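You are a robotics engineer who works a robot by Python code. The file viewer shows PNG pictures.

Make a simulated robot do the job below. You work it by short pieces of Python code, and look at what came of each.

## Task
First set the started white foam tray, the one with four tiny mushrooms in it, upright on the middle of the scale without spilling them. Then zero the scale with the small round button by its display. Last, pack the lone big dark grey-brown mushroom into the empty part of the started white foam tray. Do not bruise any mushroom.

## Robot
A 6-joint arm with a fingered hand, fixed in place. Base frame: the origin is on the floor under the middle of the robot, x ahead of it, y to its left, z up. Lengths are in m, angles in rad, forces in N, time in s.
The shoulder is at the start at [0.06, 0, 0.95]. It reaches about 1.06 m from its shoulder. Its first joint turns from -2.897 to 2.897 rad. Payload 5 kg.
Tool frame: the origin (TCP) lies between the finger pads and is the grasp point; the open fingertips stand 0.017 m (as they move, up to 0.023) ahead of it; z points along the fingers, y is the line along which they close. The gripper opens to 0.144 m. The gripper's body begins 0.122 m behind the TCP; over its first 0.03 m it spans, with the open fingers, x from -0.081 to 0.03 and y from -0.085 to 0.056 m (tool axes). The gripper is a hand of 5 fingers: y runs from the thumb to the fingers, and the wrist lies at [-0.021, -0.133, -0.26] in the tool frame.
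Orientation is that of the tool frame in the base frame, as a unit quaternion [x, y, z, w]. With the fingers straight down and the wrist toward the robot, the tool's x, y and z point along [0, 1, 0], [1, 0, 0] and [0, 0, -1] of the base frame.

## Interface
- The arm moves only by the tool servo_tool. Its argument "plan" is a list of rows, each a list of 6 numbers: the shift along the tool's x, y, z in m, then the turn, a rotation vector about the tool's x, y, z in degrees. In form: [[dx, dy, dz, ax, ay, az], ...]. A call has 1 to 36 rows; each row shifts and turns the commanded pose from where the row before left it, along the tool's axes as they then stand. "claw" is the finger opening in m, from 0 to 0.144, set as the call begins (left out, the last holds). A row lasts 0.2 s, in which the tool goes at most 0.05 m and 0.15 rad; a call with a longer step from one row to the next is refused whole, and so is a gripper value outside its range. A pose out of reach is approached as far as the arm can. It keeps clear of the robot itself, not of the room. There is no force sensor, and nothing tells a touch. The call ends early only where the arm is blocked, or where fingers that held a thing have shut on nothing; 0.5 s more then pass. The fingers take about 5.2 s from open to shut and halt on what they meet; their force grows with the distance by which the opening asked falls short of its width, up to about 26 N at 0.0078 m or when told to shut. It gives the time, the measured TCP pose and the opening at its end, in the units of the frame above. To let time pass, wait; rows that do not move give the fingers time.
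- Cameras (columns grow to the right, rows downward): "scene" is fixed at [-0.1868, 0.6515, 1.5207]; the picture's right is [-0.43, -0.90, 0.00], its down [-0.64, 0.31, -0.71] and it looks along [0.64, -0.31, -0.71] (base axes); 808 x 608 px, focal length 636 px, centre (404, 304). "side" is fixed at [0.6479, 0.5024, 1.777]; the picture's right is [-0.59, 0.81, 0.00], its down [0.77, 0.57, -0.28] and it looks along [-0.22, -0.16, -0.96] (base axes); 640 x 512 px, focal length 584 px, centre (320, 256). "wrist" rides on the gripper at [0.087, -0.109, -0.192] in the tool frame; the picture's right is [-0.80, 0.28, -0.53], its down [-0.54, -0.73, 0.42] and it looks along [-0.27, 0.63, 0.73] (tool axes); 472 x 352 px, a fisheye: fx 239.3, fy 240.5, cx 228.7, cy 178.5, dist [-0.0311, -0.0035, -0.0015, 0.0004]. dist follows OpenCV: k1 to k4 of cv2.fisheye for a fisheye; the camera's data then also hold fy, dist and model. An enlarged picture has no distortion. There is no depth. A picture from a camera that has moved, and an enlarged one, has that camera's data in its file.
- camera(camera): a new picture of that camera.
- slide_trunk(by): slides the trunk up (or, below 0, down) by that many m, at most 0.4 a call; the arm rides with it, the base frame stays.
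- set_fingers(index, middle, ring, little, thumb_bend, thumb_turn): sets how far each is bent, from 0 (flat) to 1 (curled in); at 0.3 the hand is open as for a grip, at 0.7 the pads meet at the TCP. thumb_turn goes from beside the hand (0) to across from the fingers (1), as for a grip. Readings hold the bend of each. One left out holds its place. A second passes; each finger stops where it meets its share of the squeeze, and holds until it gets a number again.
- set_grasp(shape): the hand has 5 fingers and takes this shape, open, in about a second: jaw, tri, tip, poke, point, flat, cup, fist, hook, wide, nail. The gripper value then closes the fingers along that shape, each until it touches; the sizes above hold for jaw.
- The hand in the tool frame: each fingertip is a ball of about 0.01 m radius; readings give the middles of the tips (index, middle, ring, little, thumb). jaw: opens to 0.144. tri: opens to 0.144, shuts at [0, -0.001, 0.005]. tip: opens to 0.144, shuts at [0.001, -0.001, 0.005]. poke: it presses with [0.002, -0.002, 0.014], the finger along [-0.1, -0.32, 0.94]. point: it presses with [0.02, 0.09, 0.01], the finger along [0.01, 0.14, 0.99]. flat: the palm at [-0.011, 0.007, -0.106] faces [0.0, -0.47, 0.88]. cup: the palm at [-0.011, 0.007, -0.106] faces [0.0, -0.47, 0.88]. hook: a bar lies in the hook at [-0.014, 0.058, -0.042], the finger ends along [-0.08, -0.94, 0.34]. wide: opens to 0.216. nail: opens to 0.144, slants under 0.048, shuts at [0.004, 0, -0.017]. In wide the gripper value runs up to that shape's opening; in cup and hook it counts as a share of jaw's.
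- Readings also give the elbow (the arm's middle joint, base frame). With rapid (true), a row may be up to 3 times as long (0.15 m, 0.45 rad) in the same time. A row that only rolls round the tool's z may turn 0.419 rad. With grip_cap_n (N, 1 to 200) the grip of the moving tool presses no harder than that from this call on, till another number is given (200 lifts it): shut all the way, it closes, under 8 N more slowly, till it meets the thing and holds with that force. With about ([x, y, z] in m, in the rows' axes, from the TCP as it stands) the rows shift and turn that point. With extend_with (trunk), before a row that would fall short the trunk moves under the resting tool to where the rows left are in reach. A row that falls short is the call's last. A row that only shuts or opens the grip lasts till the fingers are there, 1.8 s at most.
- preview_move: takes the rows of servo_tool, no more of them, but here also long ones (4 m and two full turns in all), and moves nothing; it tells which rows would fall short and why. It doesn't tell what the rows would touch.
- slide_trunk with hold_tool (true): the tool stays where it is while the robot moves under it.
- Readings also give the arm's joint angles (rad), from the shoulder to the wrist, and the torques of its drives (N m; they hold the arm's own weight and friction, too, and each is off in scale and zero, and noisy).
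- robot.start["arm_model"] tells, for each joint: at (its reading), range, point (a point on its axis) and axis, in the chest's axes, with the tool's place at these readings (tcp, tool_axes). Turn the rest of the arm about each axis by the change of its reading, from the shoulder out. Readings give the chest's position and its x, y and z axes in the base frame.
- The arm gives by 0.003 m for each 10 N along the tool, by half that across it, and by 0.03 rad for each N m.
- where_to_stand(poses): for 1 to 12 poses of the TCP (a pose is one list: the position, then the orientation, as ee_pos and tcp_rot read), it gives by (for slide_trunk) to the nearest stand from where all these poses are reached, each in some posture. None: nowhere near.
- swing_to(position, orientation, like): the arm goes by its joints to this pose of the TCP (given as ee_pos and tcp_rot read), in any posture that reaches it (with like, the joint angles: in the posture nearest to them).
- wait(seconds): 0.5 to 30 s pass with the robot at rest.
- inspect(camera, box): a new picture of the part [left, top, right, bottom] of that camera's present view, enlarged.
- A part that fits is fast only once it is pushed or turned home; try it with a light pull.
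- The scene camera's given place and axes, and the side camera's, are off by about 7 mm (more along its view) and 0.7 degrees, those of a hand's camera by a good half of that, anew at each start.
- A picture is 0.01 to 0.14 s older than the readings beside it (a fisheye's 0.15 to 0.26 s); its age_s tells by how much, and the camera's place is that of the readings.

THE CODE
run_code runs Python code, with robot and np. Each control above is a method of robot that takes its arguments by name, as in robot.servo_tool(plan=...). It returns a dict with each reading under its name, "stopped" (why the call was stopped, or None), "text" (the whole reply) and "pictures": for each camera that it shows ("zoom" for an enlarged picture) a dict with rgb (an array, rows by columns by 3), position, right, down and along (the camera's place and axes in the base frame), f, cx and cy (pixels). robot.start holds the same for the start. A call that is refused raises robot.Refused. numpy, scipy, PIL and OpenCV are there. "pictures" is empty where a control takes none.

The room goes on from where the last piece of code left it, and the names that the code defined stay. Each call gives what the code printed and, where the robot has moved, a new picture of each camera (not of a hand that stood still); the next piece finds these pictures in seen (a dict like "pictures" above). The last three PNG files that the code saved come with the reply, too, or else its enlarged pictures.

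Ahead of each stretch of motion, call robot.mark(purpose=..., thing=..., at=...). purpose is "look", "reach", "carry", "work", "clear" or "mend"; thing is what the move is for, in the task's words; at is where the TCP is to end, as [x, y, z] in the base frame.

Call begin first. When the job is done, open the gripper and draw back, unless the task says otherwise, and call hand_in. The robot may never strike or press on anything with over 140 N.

Request:
begin()

```text
The code runs in /workdir/runs/start0.
clock: 0.0
ee_pos: [0.5265, 0.1171, 1.0149]
tcp_rot: [0.707, 0.707, 0.0, 0.001]
opening: 0.1435
shape: jaw
bend: [0.3, 0.3, 0.3, 0.3, 0.3, 0.97]
fingertips: [[0.0086, 0.0815, 0.0049], [-0.0158, 0.0822, 0.0056], [-0.039, 0.0828, -0.0005], [-0.0612, 0.0797, -0.026], [0.0, -0.0829, 0.0028]]
joint angles: [-0.278, -0.297, 0.0, 2.019, -0.478, 0.939, 0.136]
joint torques: [-0.87, -12.03, 0.59, -16.15, -0.68, -2.38, 0.28]
elbow: [-0.004, -0.0166, 1.2981]
trunk travel left (down, up): [-0.359, 0.231]
chest position: [-0.0001, 0.0006, 0.9489]
chest axes: [[1.0, 0.0, -0.0004], [0.0, 1.0, -0.0006], [0.0004, 0.0006, 1.0]]
at 0 s; pictures: scene, wrist, side
```

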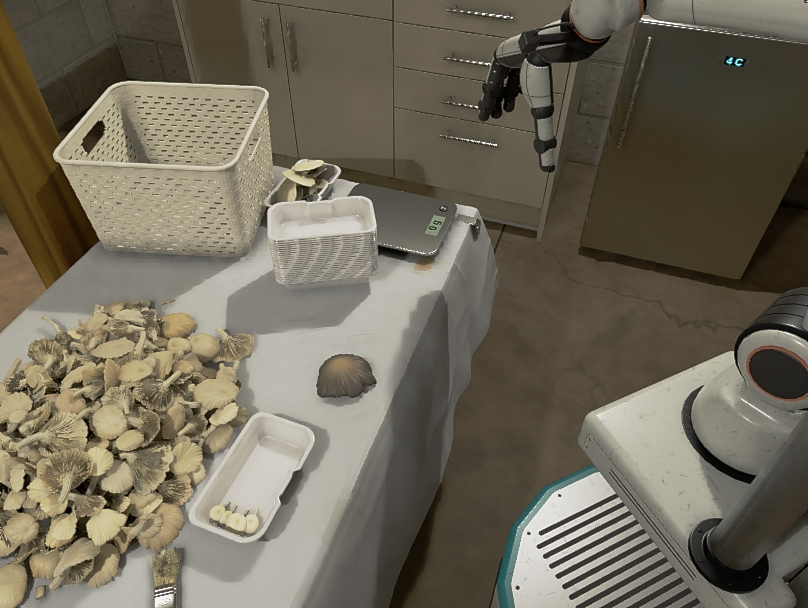

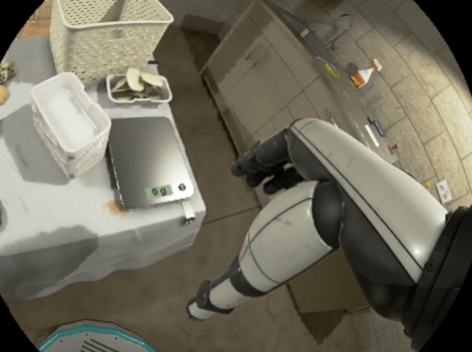

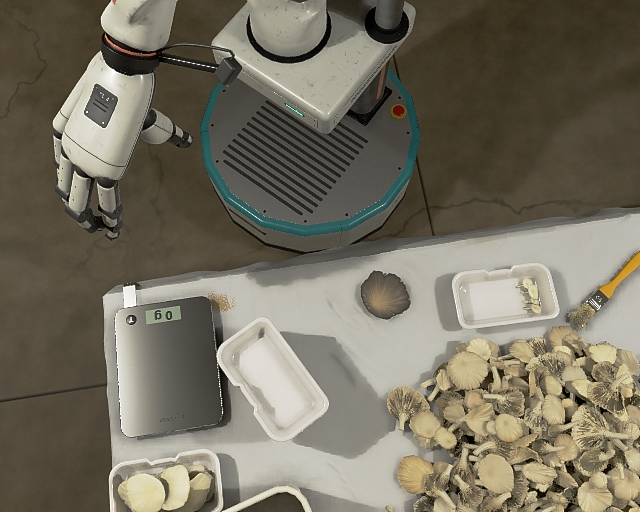

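```python
import pprint
from PIL import Image
s=robot.start
for k,v in s.items():
    if k not in('pictures','text'): print(k, v)
for k,p in s['pictures'].items():
    print(k,{a:b for a,b in p.items() if a!='rgb'})
Z={}
def zoom(name,cam,box):
    r=robot.inspect(camera=cam,box=box)
    p=r['pictures']['zoom']; Z[name]=p
    Image.fromarray(p['rgb']).save(name+'.png')
    print(name,p['rgb'].shape,{a:b for a,b in p.items() if a!='rgb'})
    return p
zoom('sc_tray','scene',[170,395,340,565])
zoom('si_tray','side',[440,235,570,355])
zoom('si_scale','side',[90,275,250,445])
```

```text
stopped None
clock 0.0
ee_pos [0.5265, 0.1171, 1.0149]
tcp_rot [0.707, 0.707, 0.0, 0.001]
opening 0.1435
shape jaw
bend [0.3, 0.3, 0.3, 0.3, 0.3, 0.97]
fingertips [[0.0086, 0.0815, 0.0049], [-0.0158, 0.0822, 0.0056], [-0.039, 0.0828, -0.0005], [-0.0612, 0.0797, -0.026], [0.0, -0.0829, 0.0028]]
joint angles [-0.278, -0.297, 0.0, 2.019, -0.478, 0.939, 0.136]
joint torques [-0.87, -12.03, 0.59, -16.15, -0.68, -2.38, 0.28]
elbow [-0.004, -0.0166, 1.2981]
trunk travel left (down, up) [-0.359, 0.231]
chest position [-0.0001, 0.0006, 0.9489]
chest axes [[1.0, 0.0, -0.0004], [0.0, 1.0, -0.0006], [0.0004, 0.0006, 1.0]]
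arm_model {'at': [-0.27681, -0.29706, 0.0, 2.01987, -0.47839, 0.93846, 0.13561], 'range': [[-2.86234, 2.86234], [-1.46608, 2.05949], [0.0, 0.0], [0.03491, 2.56563], [-2.86234, 2.86234], [-2.86234, 2.86234], [-3.00197, 3.00197]], 'point': [[0.0597, -0.0005, -0.1714], [0.0597, -0.0006, 0.0003], [0.0297, -0.0091, 0.1017], [-0.0041, -0.0189, 0.3499], [0.1265, 0.0182, 0.3688], [0.3918, 0.0936, 0.3267], [0.4339, 0.0937, 0.2708]], 'axis': [[0.0004, 0.0006, -1.0], [-0.2733, 0.9619, 0.0005], [0.0, 0.0, 0.0], [-0.2733, 0.9619, 0.0005], [0.9509, 0.2702, -0.151], [0.2076, 0.8584, -0.4692], [0.6022, 0.0007, -0.7984]], 'slides': [False, False, False, False, False, False, False], 'tcp': [0.5252, 0.1151, 0.0666], 'tool_axes': [[-0.0001, 1.0, 0.0008], [1.0, 0.0001, 0.0005], [0.0005, 0.0008, -1.0]]}
scene {'position': array([-0.1868,  0.6515,  1.5207]), 'right': array([-0.4345, -0.9007,  0.    ]), 'down': array([-0.6359,  0.3068, -0.7082]), 'along': array([ 0.6378, -0.3077, -0.7061]), 'f': 636.4, 'cx': 404.0, 'cy': 304.0, 'age_s': 0.032}
wrist {'position': array([0.4177, 0.2033, 1.2075]), 'right': array([ 0.2843, -0.7957,  0.5348]), 'down': array([-0.7257, -0.5431, -0.4223]), 'along': array([ 0.6264, -0.2681, -0.7319]), 'f': 239.3, 'cx': 228.7, 'cy': 178.5, 'fy': 240.5, 'dist': array([-0.0311, -0.0035, -0.0015,  0.0004]), 'model': 'fisheye', 'age_s': 0.207}
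side {'position': array([0.6479, 0.5024, 1.777 ]), 'right': array([-0.5927,  0.8055,  0.    ]), 'down': array([ 0.7741,  0.5696, -0.2763]), 'along': array([-0.2225, -0.1637, -0.9611]), 'f': 583.9, 'cx': 320.0, 'cy': 256.0, 'age_s': 0.043}
sc_tray (608, 808, 3) {'position': array([-0.1868,  0.6515,  1.5207]), 'right': array([-0.4345, -0.9007,  0.    ]), 'down': array([-0.6359,  0.3068, -0.7082]), 'along': array([ 0.6378, -0.3077, -0.7061]), 'f': 2276.0, 'cx': 936.9, 'cy': -325.5, 'age_s': 0.032}
si_tray (512, 640, 3) {'position': array([0.6479, 0.5024, 1.777 ]), 'right': array([-0.5927,  0.8055,  0.    ]), 'down': array([ 0.7741,  0.5696, -0.2763]), 'along': array([-0.2225, -0.1637, -0.9611]), 'f': 2491.1, 'cx': -469.3, 'cy': 89.6, 'age_s': 0.043}
si_scale (512, 640, 3) {'position': array([0.6479, 0.5024, 1.777 ]), 'right': array([-0.5927,  0.8055,  0.    ]), 'down': array([ 0.7741,  0.5696, -0.2763]), 'along': array([-0.2225, -0.1637, -0.9611]), 'f': 1758.5, 'cx': 771.8, 'cy': -57.2, 'age_s': 0.043}
at 0 s; pictures: sc_tray.png, si_tray.png, si_scale.png
```

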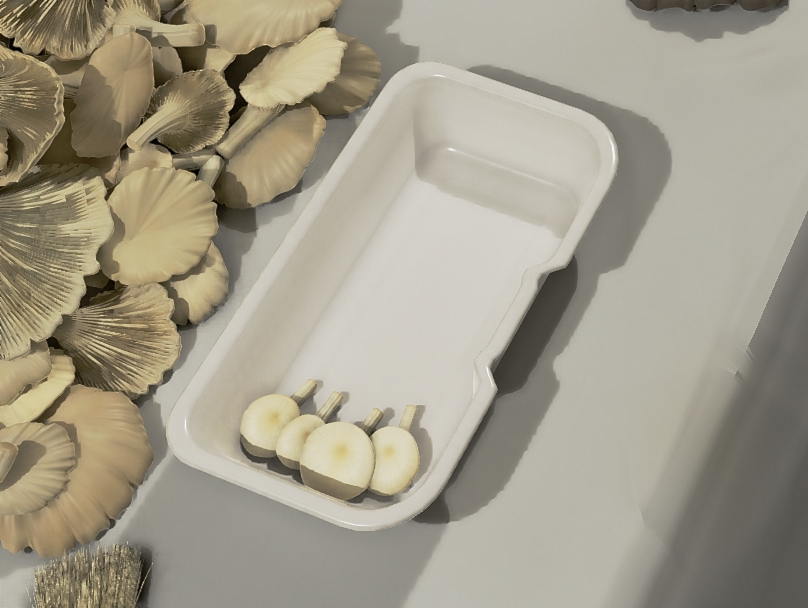

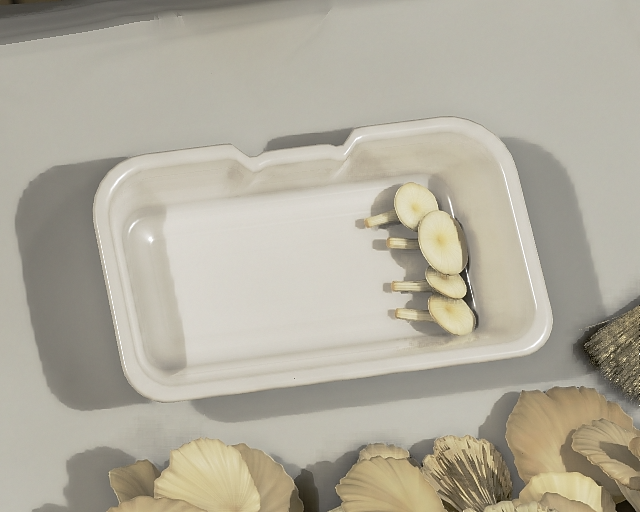

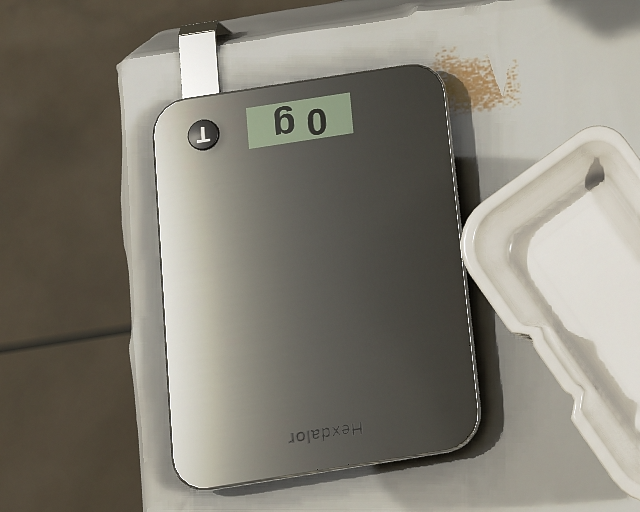

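```python
zoom('sc_scale','scene',[335,165,495,285])
zoom('sc_mush','scene',[290,335,400,417])
zoom('si_mush','side',[335,255,435,335])
```

```text
sc_scale (608, 808, 3) {'position': array([-0.1868,  0.6515,  1.5207]), 'right': array([-0.4345, -0.9007,  0.    ]), 'down': array([-0.6359,  0.3068, -0.7082]), 'along': array([ 0.6378, -0.3077, -0.7061]), 'f': 3213.8, 'cx': 348.4, 'cy': 703.0, 'age_s': 0.032}
sc_mush (608, 808, 3) {'position': array([-0.1868,  0.6515,  1.5207]), 'right': array([-0.4345, -0.9007,  0.    ]), 'down': array([-0.6359,  0.3068, -0.7082]), 'along': array([ 0.6378, -0.3077, -0.7061]), 'f': 4674.6, 'cx': 837.4, 'cy': -224.9, 'age_s': 0.032}
si_mush (512, 640, 3) {'position': array([0.6479, 0.5024, 1.777 ]), 'right': array([-0.5927,  0.8055,  0.    ]), 'down': array([ 0.7741,  0.5696, -0.2763]), 'along': array([-0.2225, -0.1637, -0.9611]), 'f': 3736.7, 'cx': -96.0, 'cy': 6.4, 'age_s': 0.043}
at 0 s; pictures: sc_scale.png, sc_mush.png, si_mush.png
```

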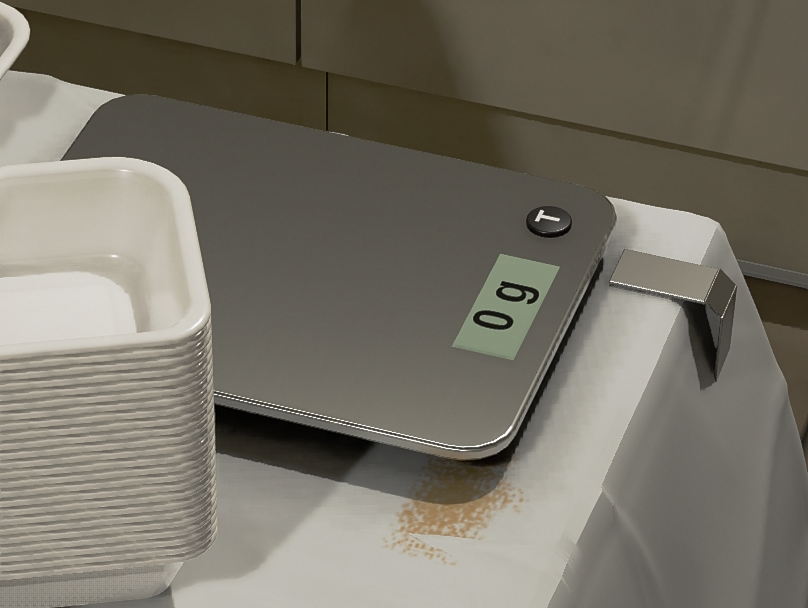

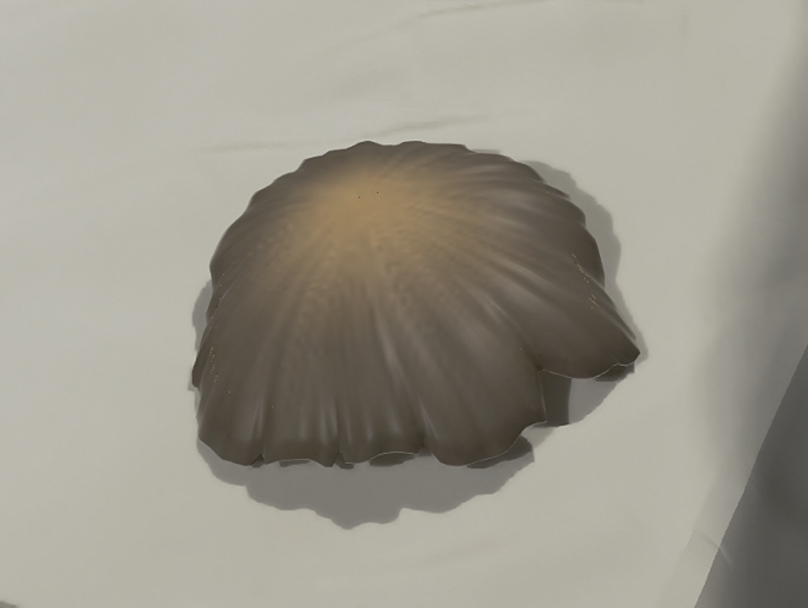

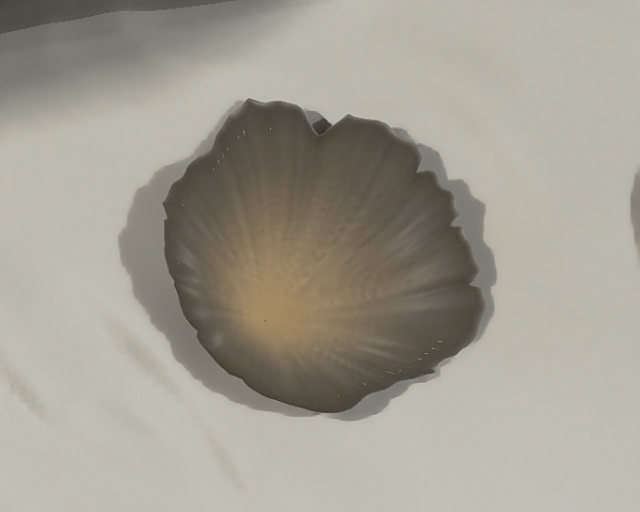

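```python
zoom('wr_scale','wrist',[80,100,220,230])
zoom('sc_stack','scene',[245,150,405,300])
zoom('si_stack','side',[195,300,355,460])
```

```text
wr_scale (472, 472, 3) {'position': array([0.4177, 0.2033, 1.2075]), 'right': array([ 0.2843, -0.7957,  0.5348]), 'down': array([-0.7257, -0.5431, -0.4223]), 'along': array([ 0.6264, -0.2681, -0.7319]), 'f': 646.3, 'cx': 495.5, 'cy': 283.1, 'age_s': 0.207}
sc_stack (608, 808, 3) {'position': array([-0.1868,  0.6515,  1.5207]), 'right': array([-0.4345, -0.9007,  0.    ]), 'down': array([-0.6359,  0.3068, -0.7082]), 'along': array([ 0.6378, -0.3077, -0.7061]), 'f': 2579.5, 'cx': 724.2, 'cy': 624.2, 'age_s': 0.032}
si_stack (512, 640, 3) {'position': array([0.6479, 0.5024, 1.777 ]), 'right': array([-0.5927,  0.8055,  0.    ]), 'down': array([ 0.7741,  0.5696, -0.2763]), 'along': array([-0.2225, -0.1637, -0.9611]), 'f': 1868.4, 'cx': 464.0, 'cy': -140.8, 'age_s': 0.043}
at 0 s; pictures: wr_scale.png, sc_stack.png, si_stack.png
```

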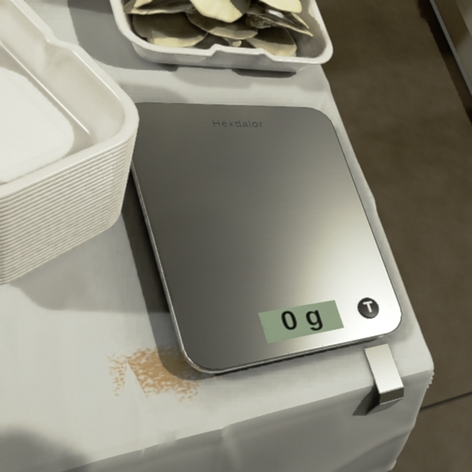

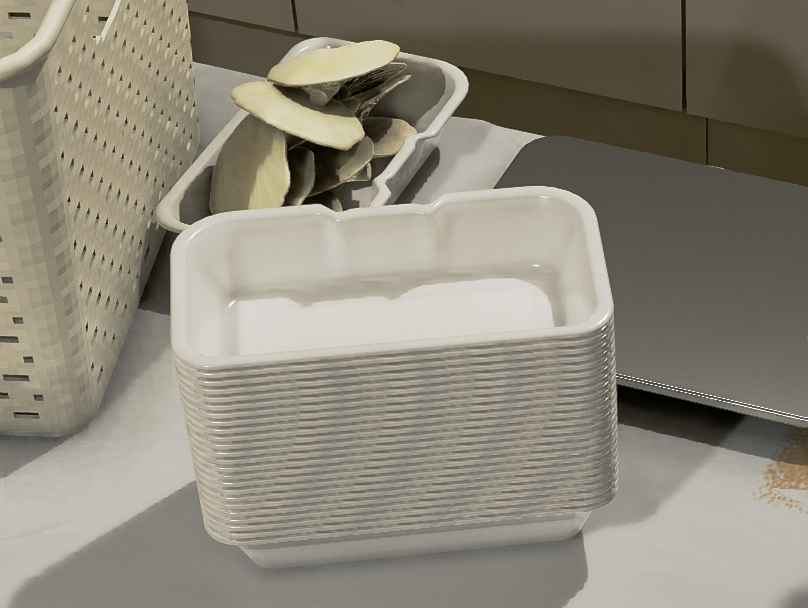

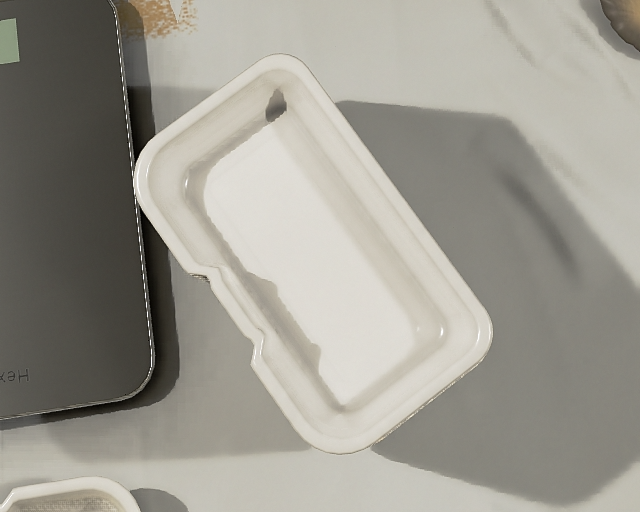

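```python
from scipy.spatial.transform import Rotation as R
import cv2
np.set_printoptions(precision=4,suppress=True,linewidth=150)
def ray(p,uv):
    u,v=uv
    if p.get('model')=='fisheye':
        K=np.array([[p['f'],0,p['cx']],[0,p['fy'],p['cy']],[0,0,1]])
        x,y=cv2.fisheye.undistortPoints(np.array([[[u,v]]],float),K,np.array(p['dist']))[0,0]
    else:
        x,y=(u-p['cx'])/p['f'],(v-p['cy'])/p['f']
    d=x*np.array(p['right'])+y*np.array(p['down'])+np.array(p['along'])
    return np.array(p['position']),d/np.linalg.norm(d)
def proj(p,X):
    d=np.array(X)-p['position']; c=np.array([d@p['right'],d@p['down'],d@p['along']])
    if p.get('model')=='fisheye':
        r=np.hypot(c[0],c[1]); th=np.arctan2(r,c[2]); k=p['dist']
        td=th*(1+k[0]*th**2+k[1]*th**4+k[2]*th**6+k[3]*th**8)
        return np.array([p['cx']+p['f']*td*c[0]/r,p['cy']+p['fy']*td*c[1]/r])
    return np.array([p['cx']+p['f']*c[0]/c[2],p['cy']+p['f']*c[1]/c[2]])
def tri(obs):
    A=np.zeros((3,3));b=np.zeros(3);rs=[]
    for p,uv in obs:
        if isinstance(p,str):p=Z[p]
        o,d=ray(p,uv);M=np.eye(3)-np.outer(d,d);A+=M;b+=M@o;rs.append((o,M))
    X=np.linalg.solve(A,b)
    return X,np.array([np.linalg.norm(M@(X-o)) for o,M in rs])
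def onz(p,uv,z):
    if isinstance(p,str):p=Z[p]
    o,d=ray(p,uv);return o+d*(z-o[2])/d[2]
F={
'button':[('sc_scale',(549,219)),('si_scale',(203.5,135)),('wr_scale',(368.5,307.5))],
'd1':[('sc_scale',(499.5,254)),('si_scale',(249,149)),('wr_scale',(334.5,300))],
'd2':[('sc_scale',(560,266)),('si_scale',(246.5,107.5)),('wr_scale',(344,328))],
'd3':[('sc_scale',(514,360)),('si_scale',(350.5,92.5)),('wr_scale',(267,343.5))],
'd4':[('sc_scale',(452,347)),('si_scale',(354,133.5)),('wr_scale',(259,312.5))],
'stem1':[('sc_tray',(315,383)),('si_tray',(396,313))],
'stem2':[('sc_tray',(339,394)),('si_tray',(392,287))],
'stem3':[('sc_tray',(379,411)),('si_tray',(388,243))],
'stem4':[('sc_tray',(412,407)),('si_tray',(366,223))],
'notchA':[('sc_tray',(566,266)),('si_tray',(233,146))],
'notchB':[('sc_tray',(495,390)),('si_tray',(355,129))],
'mushdot':[('sc_mush',(359,197)),('si_mush',(265,320))],
'mushtip':[('sc_mush',(640,354)),('si_mush',(249,99))],
'mushnotch':[('sc_mush',(540,370)),('si_mush',(320,135))],
'stnA':[('sc_stack',(443,195)),('si_stack',(188,273))],
'stnB':[('sc_stack',(322,205)),('si_stack',(252,368))],
}
for k,o in F.items(): print(k,*tri(o))
zoom('sc_hand','scene',[450,60,590,190])
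zoom('si_hand','side',[50,110,210,250])
```

```text
button [0.702  0.1342 0.7649] [0.0015 0.0013 0.0021]
d1 [0.6926 0.1604 0.7628] [0.0018 0.0015 0.0022]
d2 [0.6751 0.1434 0.7636] [0.0017 0.0014 0.002 ]
d3 [0.6321 0.1861 0.7632] [0.0018 0.0012 0.0023]
d4 [0.6498 0.203  0.7626] [0.0018 0.0009 0.0019]
stem1 [0.2754 0.6778 0.7534] [0.0018 0.0018]
stem2 [0.2671 0.6709 0.7539] [0.002 0.002]
stem3 [0.2529 0.6595 0.7564] [0.0021 0.0021]
stem4 [0.2503 0.6482 0.7545] [0.0023 0.0023]
notchA [0.2648 0.5825 0.7804] [0.0015 0.0015]
notchB [0.2289 0.6202 0.7807] [0.0024 0.0024]
mushdot [0.4272 0.465  0.7638] [0.0019 0.0019]
mushtip [0.3743 0.4244 0.749 ] [0.0019 0.0019]
mushnotch [0.3733 0.447  0.7574] [0.0019 0.0019]
stnA [0.6802 0.3651 0.8759] [0.0007 0.0007]
stnB [0.6961 0.415  0.8756] [0.0005 0.0005]
sc_hand (608, 808, 3) {'position': array([-0.1868,  0.6515,  1.5207]), 'right': array([-0.4345, -0.9007,  0.    ]), 'down': array([-0.6359,  0.3068, -0.7082]), 'along': array([ 0.6378, -0.3077, -0.7061]), 'f': 2976.3, 'cx': -138.5, 'cy': 1141.2, 'age_s': 0.032}
si_hand (512, 640, 3) {'position': array([0.6479, 0.5024, 1.777 ]), 'right': array([-0.5927,  0.8055,  0.    ]), 'down': array([ 0.7741,  0.5696, -0.2763]), 'along': array([-0.2225, -0.1637, -0.9611]), 'f': 2135.3, 'cx': 1014.9, 'cy': 533.9, 'age_s': 0.043}
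at 0 s; pictures: sc_hand.png, si_hand.png
```

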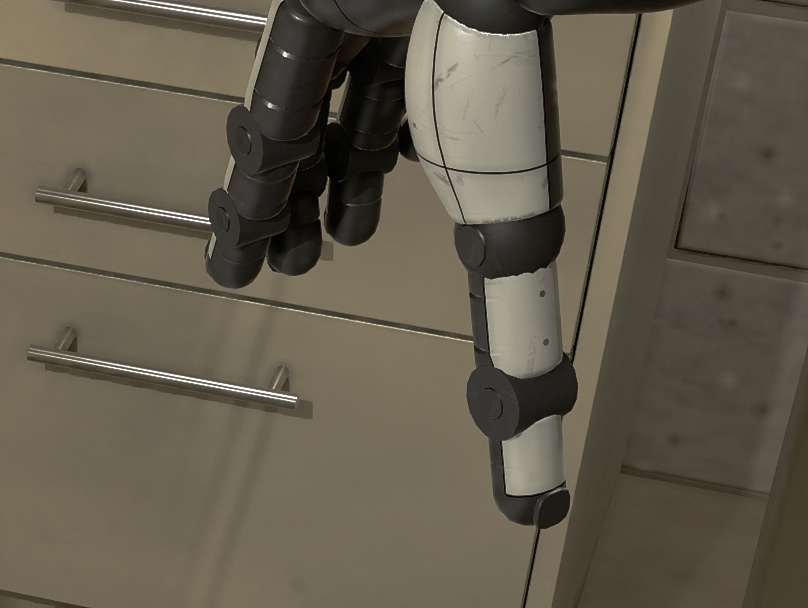

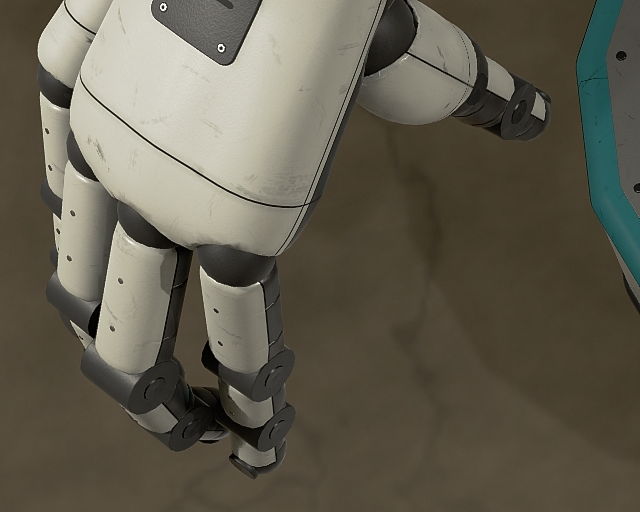

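```python
from PIL import ImageDraw
def tips_world(r):
    Rm=R.from_quat(r['tcp_rot']).as_matrix()
    return np.array(r['ee_pos'])+np.array(r['fingertips'])@Rm.T
T=tips_world(s);print(T)
def overlay(p,pts,name,rad=0.01,scale=1):
    if isinstance(p,str):p=Z[p]
    im=Image.fromarray(p['rgb']);im=im.resize((im.width*scale,im.height*scale),Image.LANCZOS);d=ImageDraw.Draw(im)
    for X in pts:
        u,v=proj(p,X)*scale;r=scale*rad*p['f']/np.linalg.norm(X-p['position'])
        d.ellipse([u-r,v-r,u+r,v+r],outline=(255,0,0));d.point([u,v],fill=(255,0,0))
        print(name,round(u/scale,1),round(v/scale,1),round(r/scale,1))
    im.save(name)
overlay('sc_hand',T,'o1.png');overlay('si_hand',T,'o2.png')
zoom('wr_hand','wrist',[160,140,340,340])
overlay('wr_hand',T,'wr_hand.png',scale=2)
```

```text
[[0.608  0.1257 1.0101]
 [0.6087 0.1013 1.0094]
 [0.6093 0.0781 1.0156]
 [0.6062 0.0559 1.0411]
 [0.4436 0.1171 1.012 ]]
o1.png 232.4 258.8 27.5
o1.png 291.5 244.6 27.2
o1.png 349.2 213.5 27.0
o1.png 417.2 135.3 27.0
o1.png 528.4 483.5 30.7
o2.png 275.1 445.2 25.0
o2.png 226.4 411.0 24.6
o2.png 174.1 372.6 24.5
o2.png 109.3 308.7 24.8
o2.png 535.9 113.2 24.2
wr_hand (472, 472, 3) {'position': array([0.4177, 0.2033, 1.2075]), 'right': array([ 0.2843, -0.7957,  0.5348]), 'down': array([-0.7257, -0.5431, -0.4223]), 'along': array([ 0.6264, -0.2681, -0.7319]), 'f': 434.1, 'cx': 177.2, 'cy': 76.3, 'age_s': 0.207}
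wr_hand.png 192.9 57.1 15.2
wr_hand.png 221.1 76.9 14.8
wr_hand.png 253.2 91.1 14.5
wr_hand.png 304.4 97.3 14.9
wr_hand.png 109.1 339.4 20.2
at 0 s; pictures: o1.png, o2.png, wr_hand.png
```

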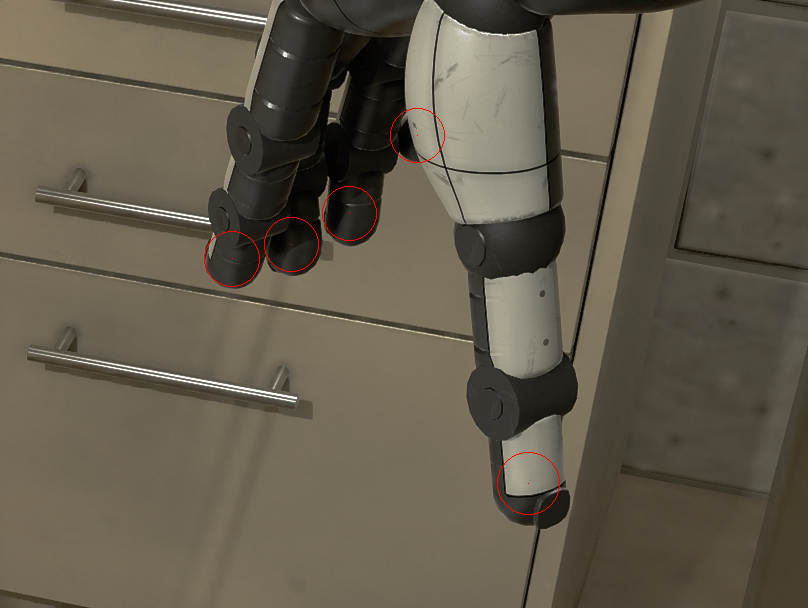

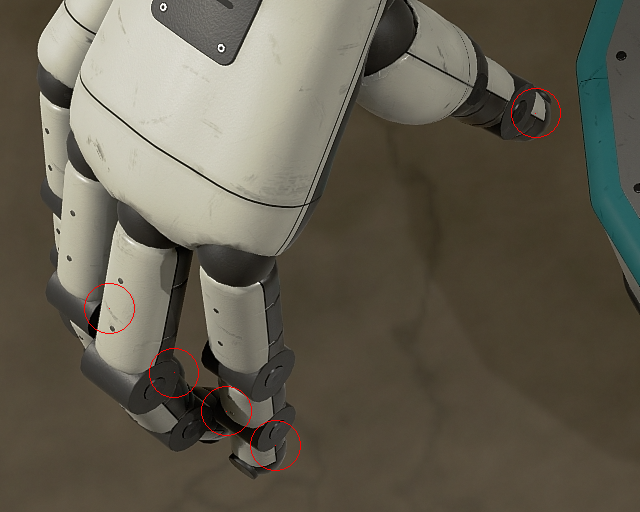

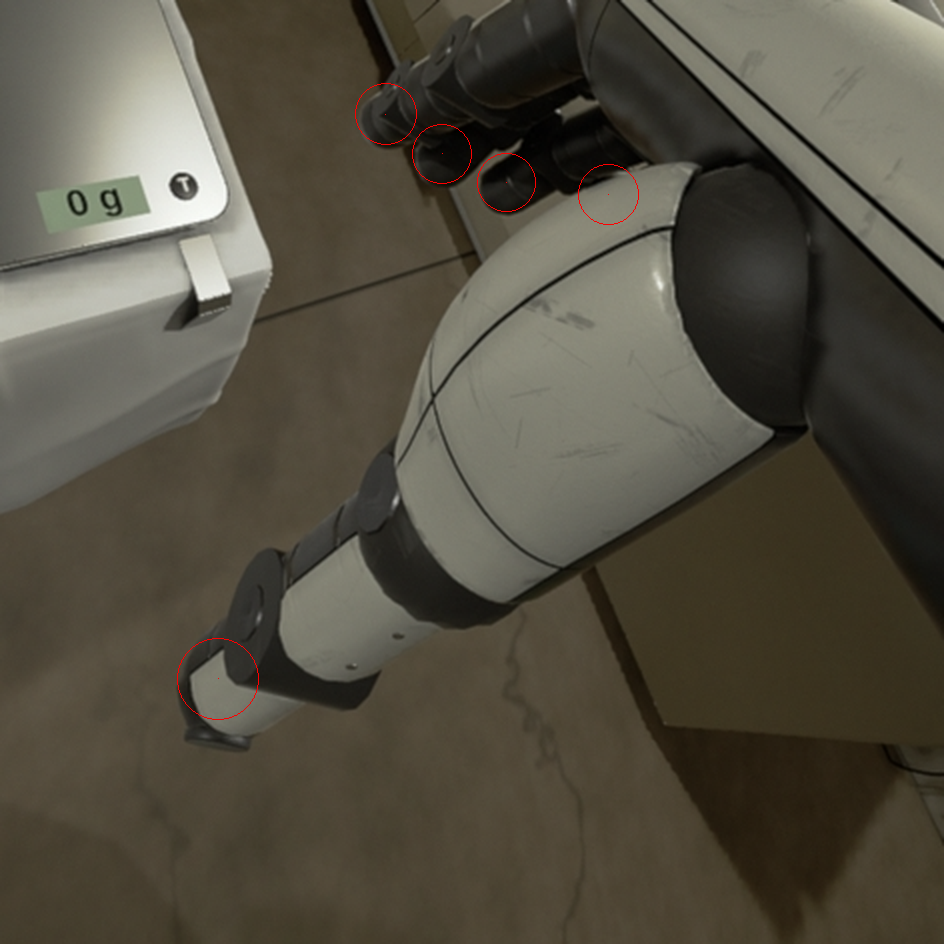

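```python
from scipy.optimize import least_squares
CAMOF={}
def camname(n): return {'sc':'scene','si':'side','wr':'wrist'}[n[:2]]
for c,n in(('scene','sc0'),('side','si0'),('wrist','wr0')): Z[n]=s['pictures'][c]
def corr(p,x):
    q=dict(p);B=np.array([p['right'],p['down'],p['along']]).T
    B2=B@R.from_rotvec(x[3:6]).as_matrix()
    q['position']=np.array(p['position'])+B@x[:3]
    q['right'],q['down'],q['along']=B2.T
    return q
KN=[('sc_hand',(234,261),T[0]),('sc_hand',(294,248),T[1]),('sc_hand',(353,218),T[2]),('sc_hand',(526,492),T[4]),
('si_hand',(259,449),T[0]),('si_hand',(525,114),T[4]),
('wr_hand',(194,58),T[0]),('wr_hand',(222,79),T[1]),('wr_hand',(254,92),T[2]),('wr_hand',(111,345),T[4])]
IDX={'scene':0,'side':1,'wrist':2}
LEVEL=[['d1','d2','d3','d4'],['notchA','notchB'],['stnA','stnB']]
def bundle():
    global CX,PT
    keys=list(F);x0=np.concatenate([np.zeros(18)]+[tri(F[k])[0] for k in keys])
    def res(x):
        r=[];C={}
        def g(n):
            if n not in C:
                i=IDX[camname(n)];C[n]=corr(Z[n],x[6*i:6*i+6])
            return C[n]
        for i,sc in enumerate((1,1,0.55)):
            r+=list(x[6*i:6*i+3]/(np.array([0.004,0.004,0.006])*sc))+list(x[6*i+3:6*i+6]/(0.007*sc))
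        P={k:x[18+3*j:21+3*j] for j,k in enumerate(keys)}
        for k in keys:
            for n,uv in F[k]:
                p=g(n);r+=list((proj(p,P[k])-uv)/p['f']*np.linalg.norm(P[k]-p['position'])/0.0007)
        for n,uv,X in KN:
            p=g(n);r+=list((proj(p,X)-uv)/p['f']*np.linalg.norm(X-p['position'])/0.0015)
        for L in LEVEL:
            z=np.array([P[k][2] for k in L]);r+=list((z-z.mean())/0.0005)
        return np.array(r)
    o=least_squares(res,x0,loss='soft_l1',x_scale=0.003)
    CX=o.x[:18].reshape(3,6);PT={k:o.x[18+3*j:21+3*j] for j,k in enumerate(keys)}
    print(CX,o.cost)
    for k in keys: print(k,PT[k],tri([(C(n),uv) for n,uv in F[k]])[1])
def C(n): return corr(Z[n],CX[IDX[camname(n)]])
bundle()
def topdown(n,z,xr,yr,res=0.0004,name=None,grid=0.02):
    p=C(n)
    xs=np.arange(xr[1],xr[0],-res);ys=np.arange(yr[1],yr[0],-res)
    X,Y=np.meshgrid(xs,ys,indexing='ij');P=np.stack([X,Y,np.full_like(X,z)],-1)-p['position']
    c=[P@p[k] for k in('right','down','along')]
    u=p['cx']+p['f']*c[0]/c[2];v=p['cy']+p['f']*c[1]/c[2]
    im=cv2.remap(p['rgb'],u.astype('f4'),v.astype('f4'),cv2.INTER_CUBIC)
    im=Image.fromarray(im);d=ImageDraw.Draw(im,'RGBA')
    for x in np.arange(np.ceil(xr[0]/grid)*grid,xr[1],grid):
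        r=(xr[1]-x)/res;d.line([0,r,im.width,r],fill=(0,0,255,60));d.text((2,r),'%.2f'%x,fill=(255,0,0))
    for y in np.arange(np.ceil(yr[0]/grid)*grid,yr[1],grid):
        r=(yr[1]-y)/res;d.line([r,0,r,im.height],fill=(0,0,255,60));d.text((r,2),'%.2f'%y,fill=(255,0,0))
    if name: im.save(name)
    return im
topdown('si0',0.765,(0.1,1.0),(0.0,0.9),res=0.001,name='o1.png',grid=0.05)
topdown('si_tray',0.78,(0.16,0.40),(0.51,0.75),res=0.0003,name='o2.png')
topdown('sc_tray',0.78,(0.16,0.40),(0.51,0.75),res=0.0003,name='o3.png')
```

```text
[[ 0.0004 -0.0013 -0.0001 -0.0015  0.0019 -0.0094]
 [ 0.0012 -0.0006  0.0058  0.0005  0.0017  0.002 ]
 [-0.0004 -0.001   0.      0.0014 -0.0014  0.0017]] 6.801986208244995
button [0.6975 0.1372 0.7703] [0.0002 0.0002 0.0003]
d1 [0.6884 0.163  0.7679] [0.0002 0.0002 0.0002]
d2 [0.6712 0.146  0.7681] [0.     0.0001 0.0001]
d3 [0.6286 0.1882 0.7679] [0.0002 0.0003 0.0001]
d4 [0.6459 0.2051 0.7678] [0.0001 0.0005 0.0006]
stem1 [0.2731 0.6764 0.7513] [0.0002 0.0002]
stem2 [0.2648 0.6695 0.7518] [0.0001 0.0001]
stem3 [0.2506 0.6581 0.7545] [0. 0.]
stem4 [0.248  0.6468 0.7528] [0.0002 0.0002]
notchA [0.2627 0.5813 0.7795] [0.0006 0.0006]
notchB [0.2268 0.6188 0.7795] [0.0002 0.0002]
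mushdot [0.4244 0.4644 0.7643] [0.0002 0.0002]
mushtip [0.3717 0.4238 0.7501] [0.0001 0.0001]
mushnotch [0.3707 0.4464 0.7583] [0. 0.]
stnA [0.6763 0.3659 0.8766] [0.0005 0.0005]
stnB [0.692  0.4156 0.8764] [0.0006 0.0006]
at 0 s; pictures: o1.png, o2.png, o3.png
```

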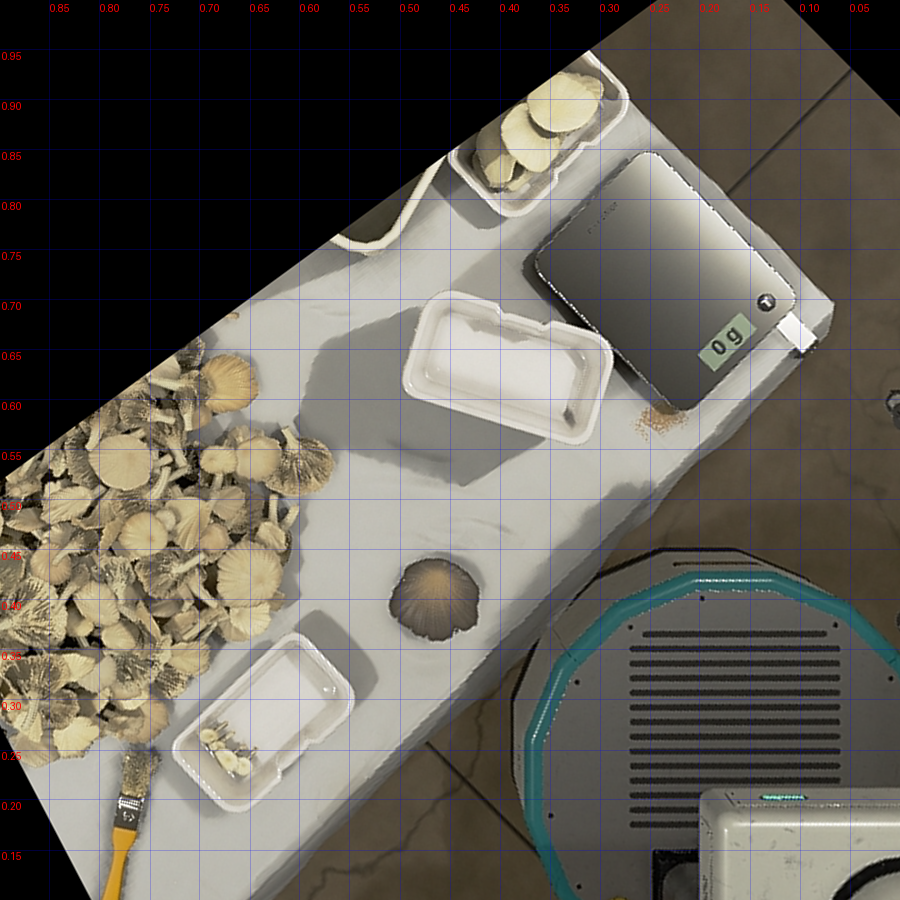

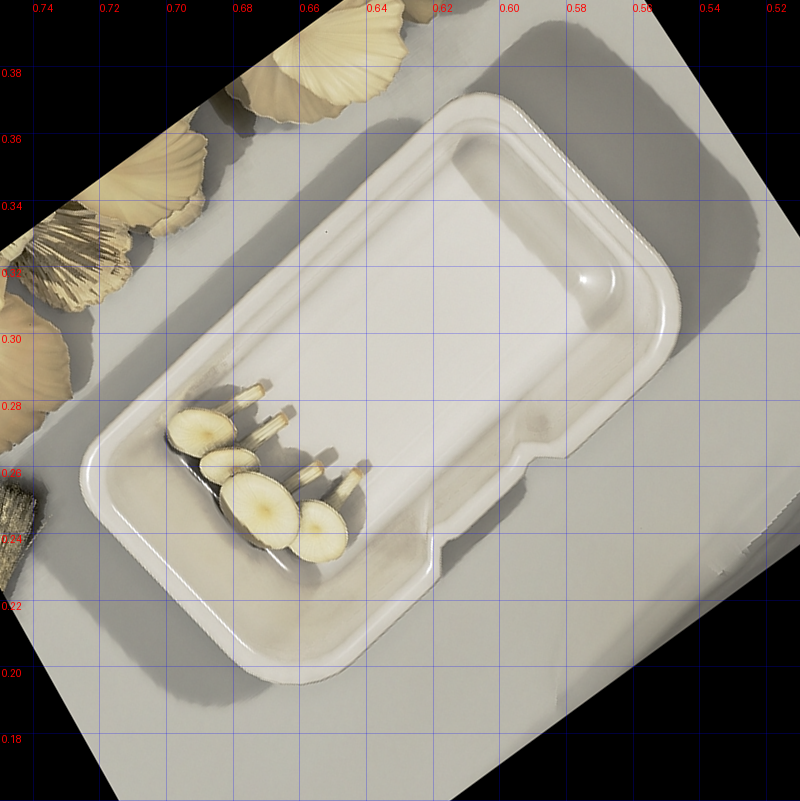

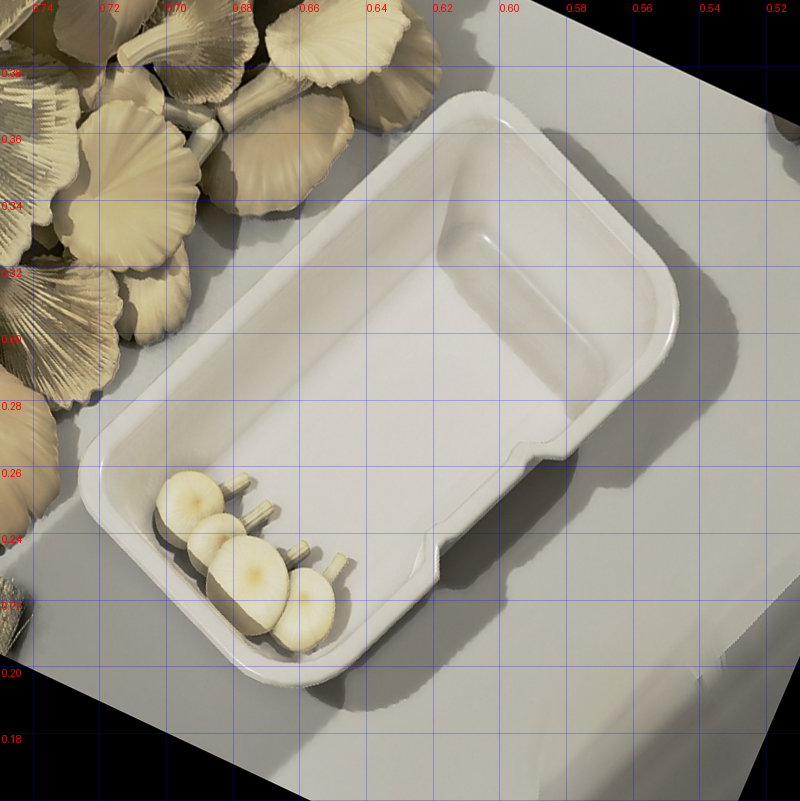

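```python
zoom('sc_pile','scene',[155,390,275,490])
zoom('si_pile','side',[440,300,560,396])
def frameview(n,z,o,ang,ar,br,res=0.0003,name=None,grid=0.01,p=None):
    # a: to the right (L), b: up in the picture (S), S at angle ang from base x
    p=C(n) if p is None else p
    Sx=np.array([np.cos(ang),np.sin(ang),0]);Lx=np.array([np.sin(ang),-np.cos(ang),0])
    A,B=np.meshgrid(np.arange(ar[0],ar[1],res),np.arange(br[1],br[0],-res))
    P=np.array([o[0],o[1],z])+A[...,None]*Lx+B[...,None]*Sx-p['position']
    c=[P@p[k] for k in('right','down','along')]
    u=p['cx']+p['f']*c[0]/c[2];v=p['cy']+p['f']*c[1]/c[2]
    im=Image.fromarray(cv2.remap(p['rgb'],u.astype('f4'),v.astype('f4'),cv2.INTER_CUBIC));d=ImageDraw.Draw(im,'RGBA')
    for b in np.arange(np.ceil(br[0]/grid)*grid,br[1],grid):
        r=(br[1]-b)/res;d.line([0,r,im.width,r],fill=(0,0,255,45));d.text((2,r),'%.0f'%(b*1000),fill=(255,0,0))
    for a in np.arange(np.ceil(ar[0]/grid)*grid,ar[1],grid):
        r=(a-ar[0])/res;d.line([r,0,r,im.height],fill=(0,0,255,45));d.text((r,2),'%.0f'%(a*1000),fill=(255,0,0))
    if name: im.save(name)
    return im
TC=np.array([0.2807,0.6334]);TA=np.radians(43.0)
frameview('si_pile',0.765,TC,TA,(-0.12,0.12),(0.0,0.16),name='o1.png')
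frameview('sc_pile',0.765,TC,TA,(-0.12,0.12),(0.0,0.16),name='o2.png')
frameview('si_tray',0.78,TC,TA,(-0.12,0.12),(-0.1,0.1),name='o3.png')
```

```text
sc_pile (608, 808, 3) {'position': array([-0.1868,  0.6515,  1.5207]), 'right': array([-0.4345, -0.9007,  0.    ]), 'down': array([-0.6359,  0.3068, -0.7082]), 'along': array([ 0.6378, -0.3077, -0.7061]), 'f': 3869.2, 'cx': 1553.1, 'cy': -522.9, 'age_s': 0.032}
si_pile (512, 640, 3) {'position': array([0.6479, 0.5024, 1.777 ]), 'right': array([-0.5927,  0.8055,  0.    ]), 'down': array([ 0.7741,  0.5696, -0.2763]), 'along': array([-0.2225, -0.1637, -0.9611]), 'f': 3113.9, 'cx': -640.0, 'cy': -234.7, 'age_s': 0.043}
at 0 s; pictures: o1.png, o2.png, o3.png
```

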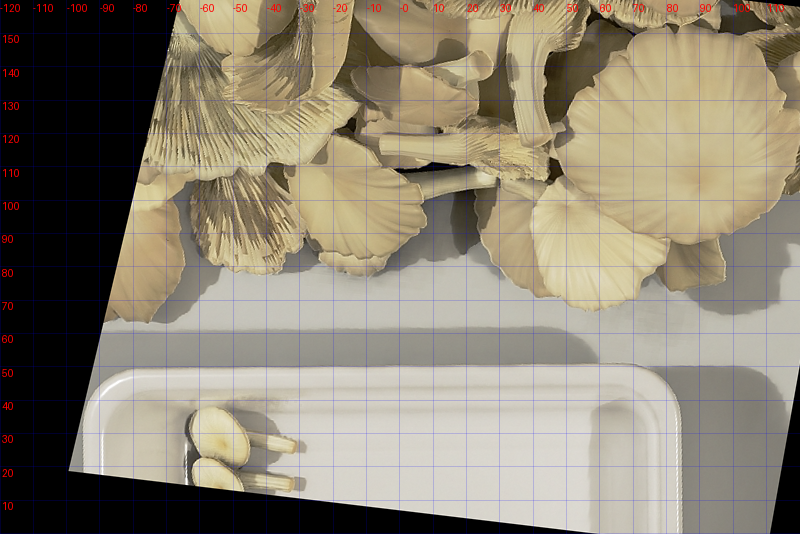

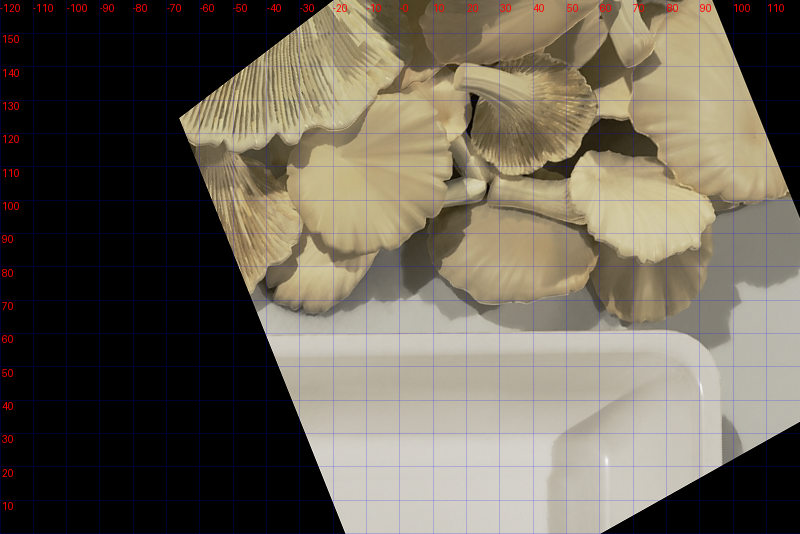

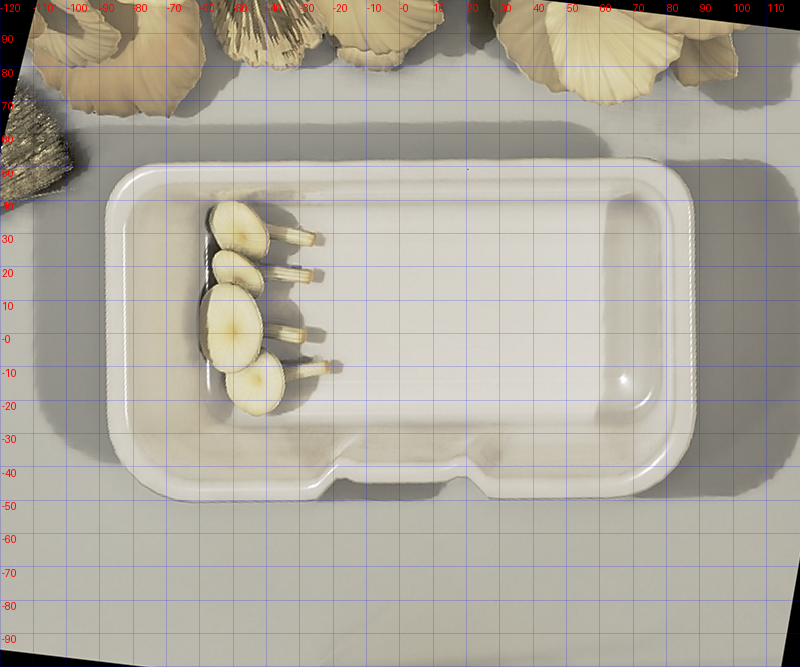

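```python
SC=np.array([0.717,0.235]);SA=np.radians(45)
frameview('si_scale',0.768,SC,SA,(-0.14,0.12),(-0.15,0.14),name='o1.png')
frameview('si_stack',0.8765,SC,SA,(-0.26,0.0),(-0.15,0.14),name='o2.png')
frameview('wr_scale',0.768,SC,SA,(-0.14,0.12),(-0.15,0.14),name='o3.png')
print(tri([(C('sc_scale'),(455,507)),(C('si_scale'),(476,88)),(C('wr_scale'),(160,368))]))
```

```text
(array([0.5827, 0.2378, 0.7496]), array([0.0023, 0.0031, 0.0012]))
at 0 s; pictures: o1.png, o2.png, o3.png
```

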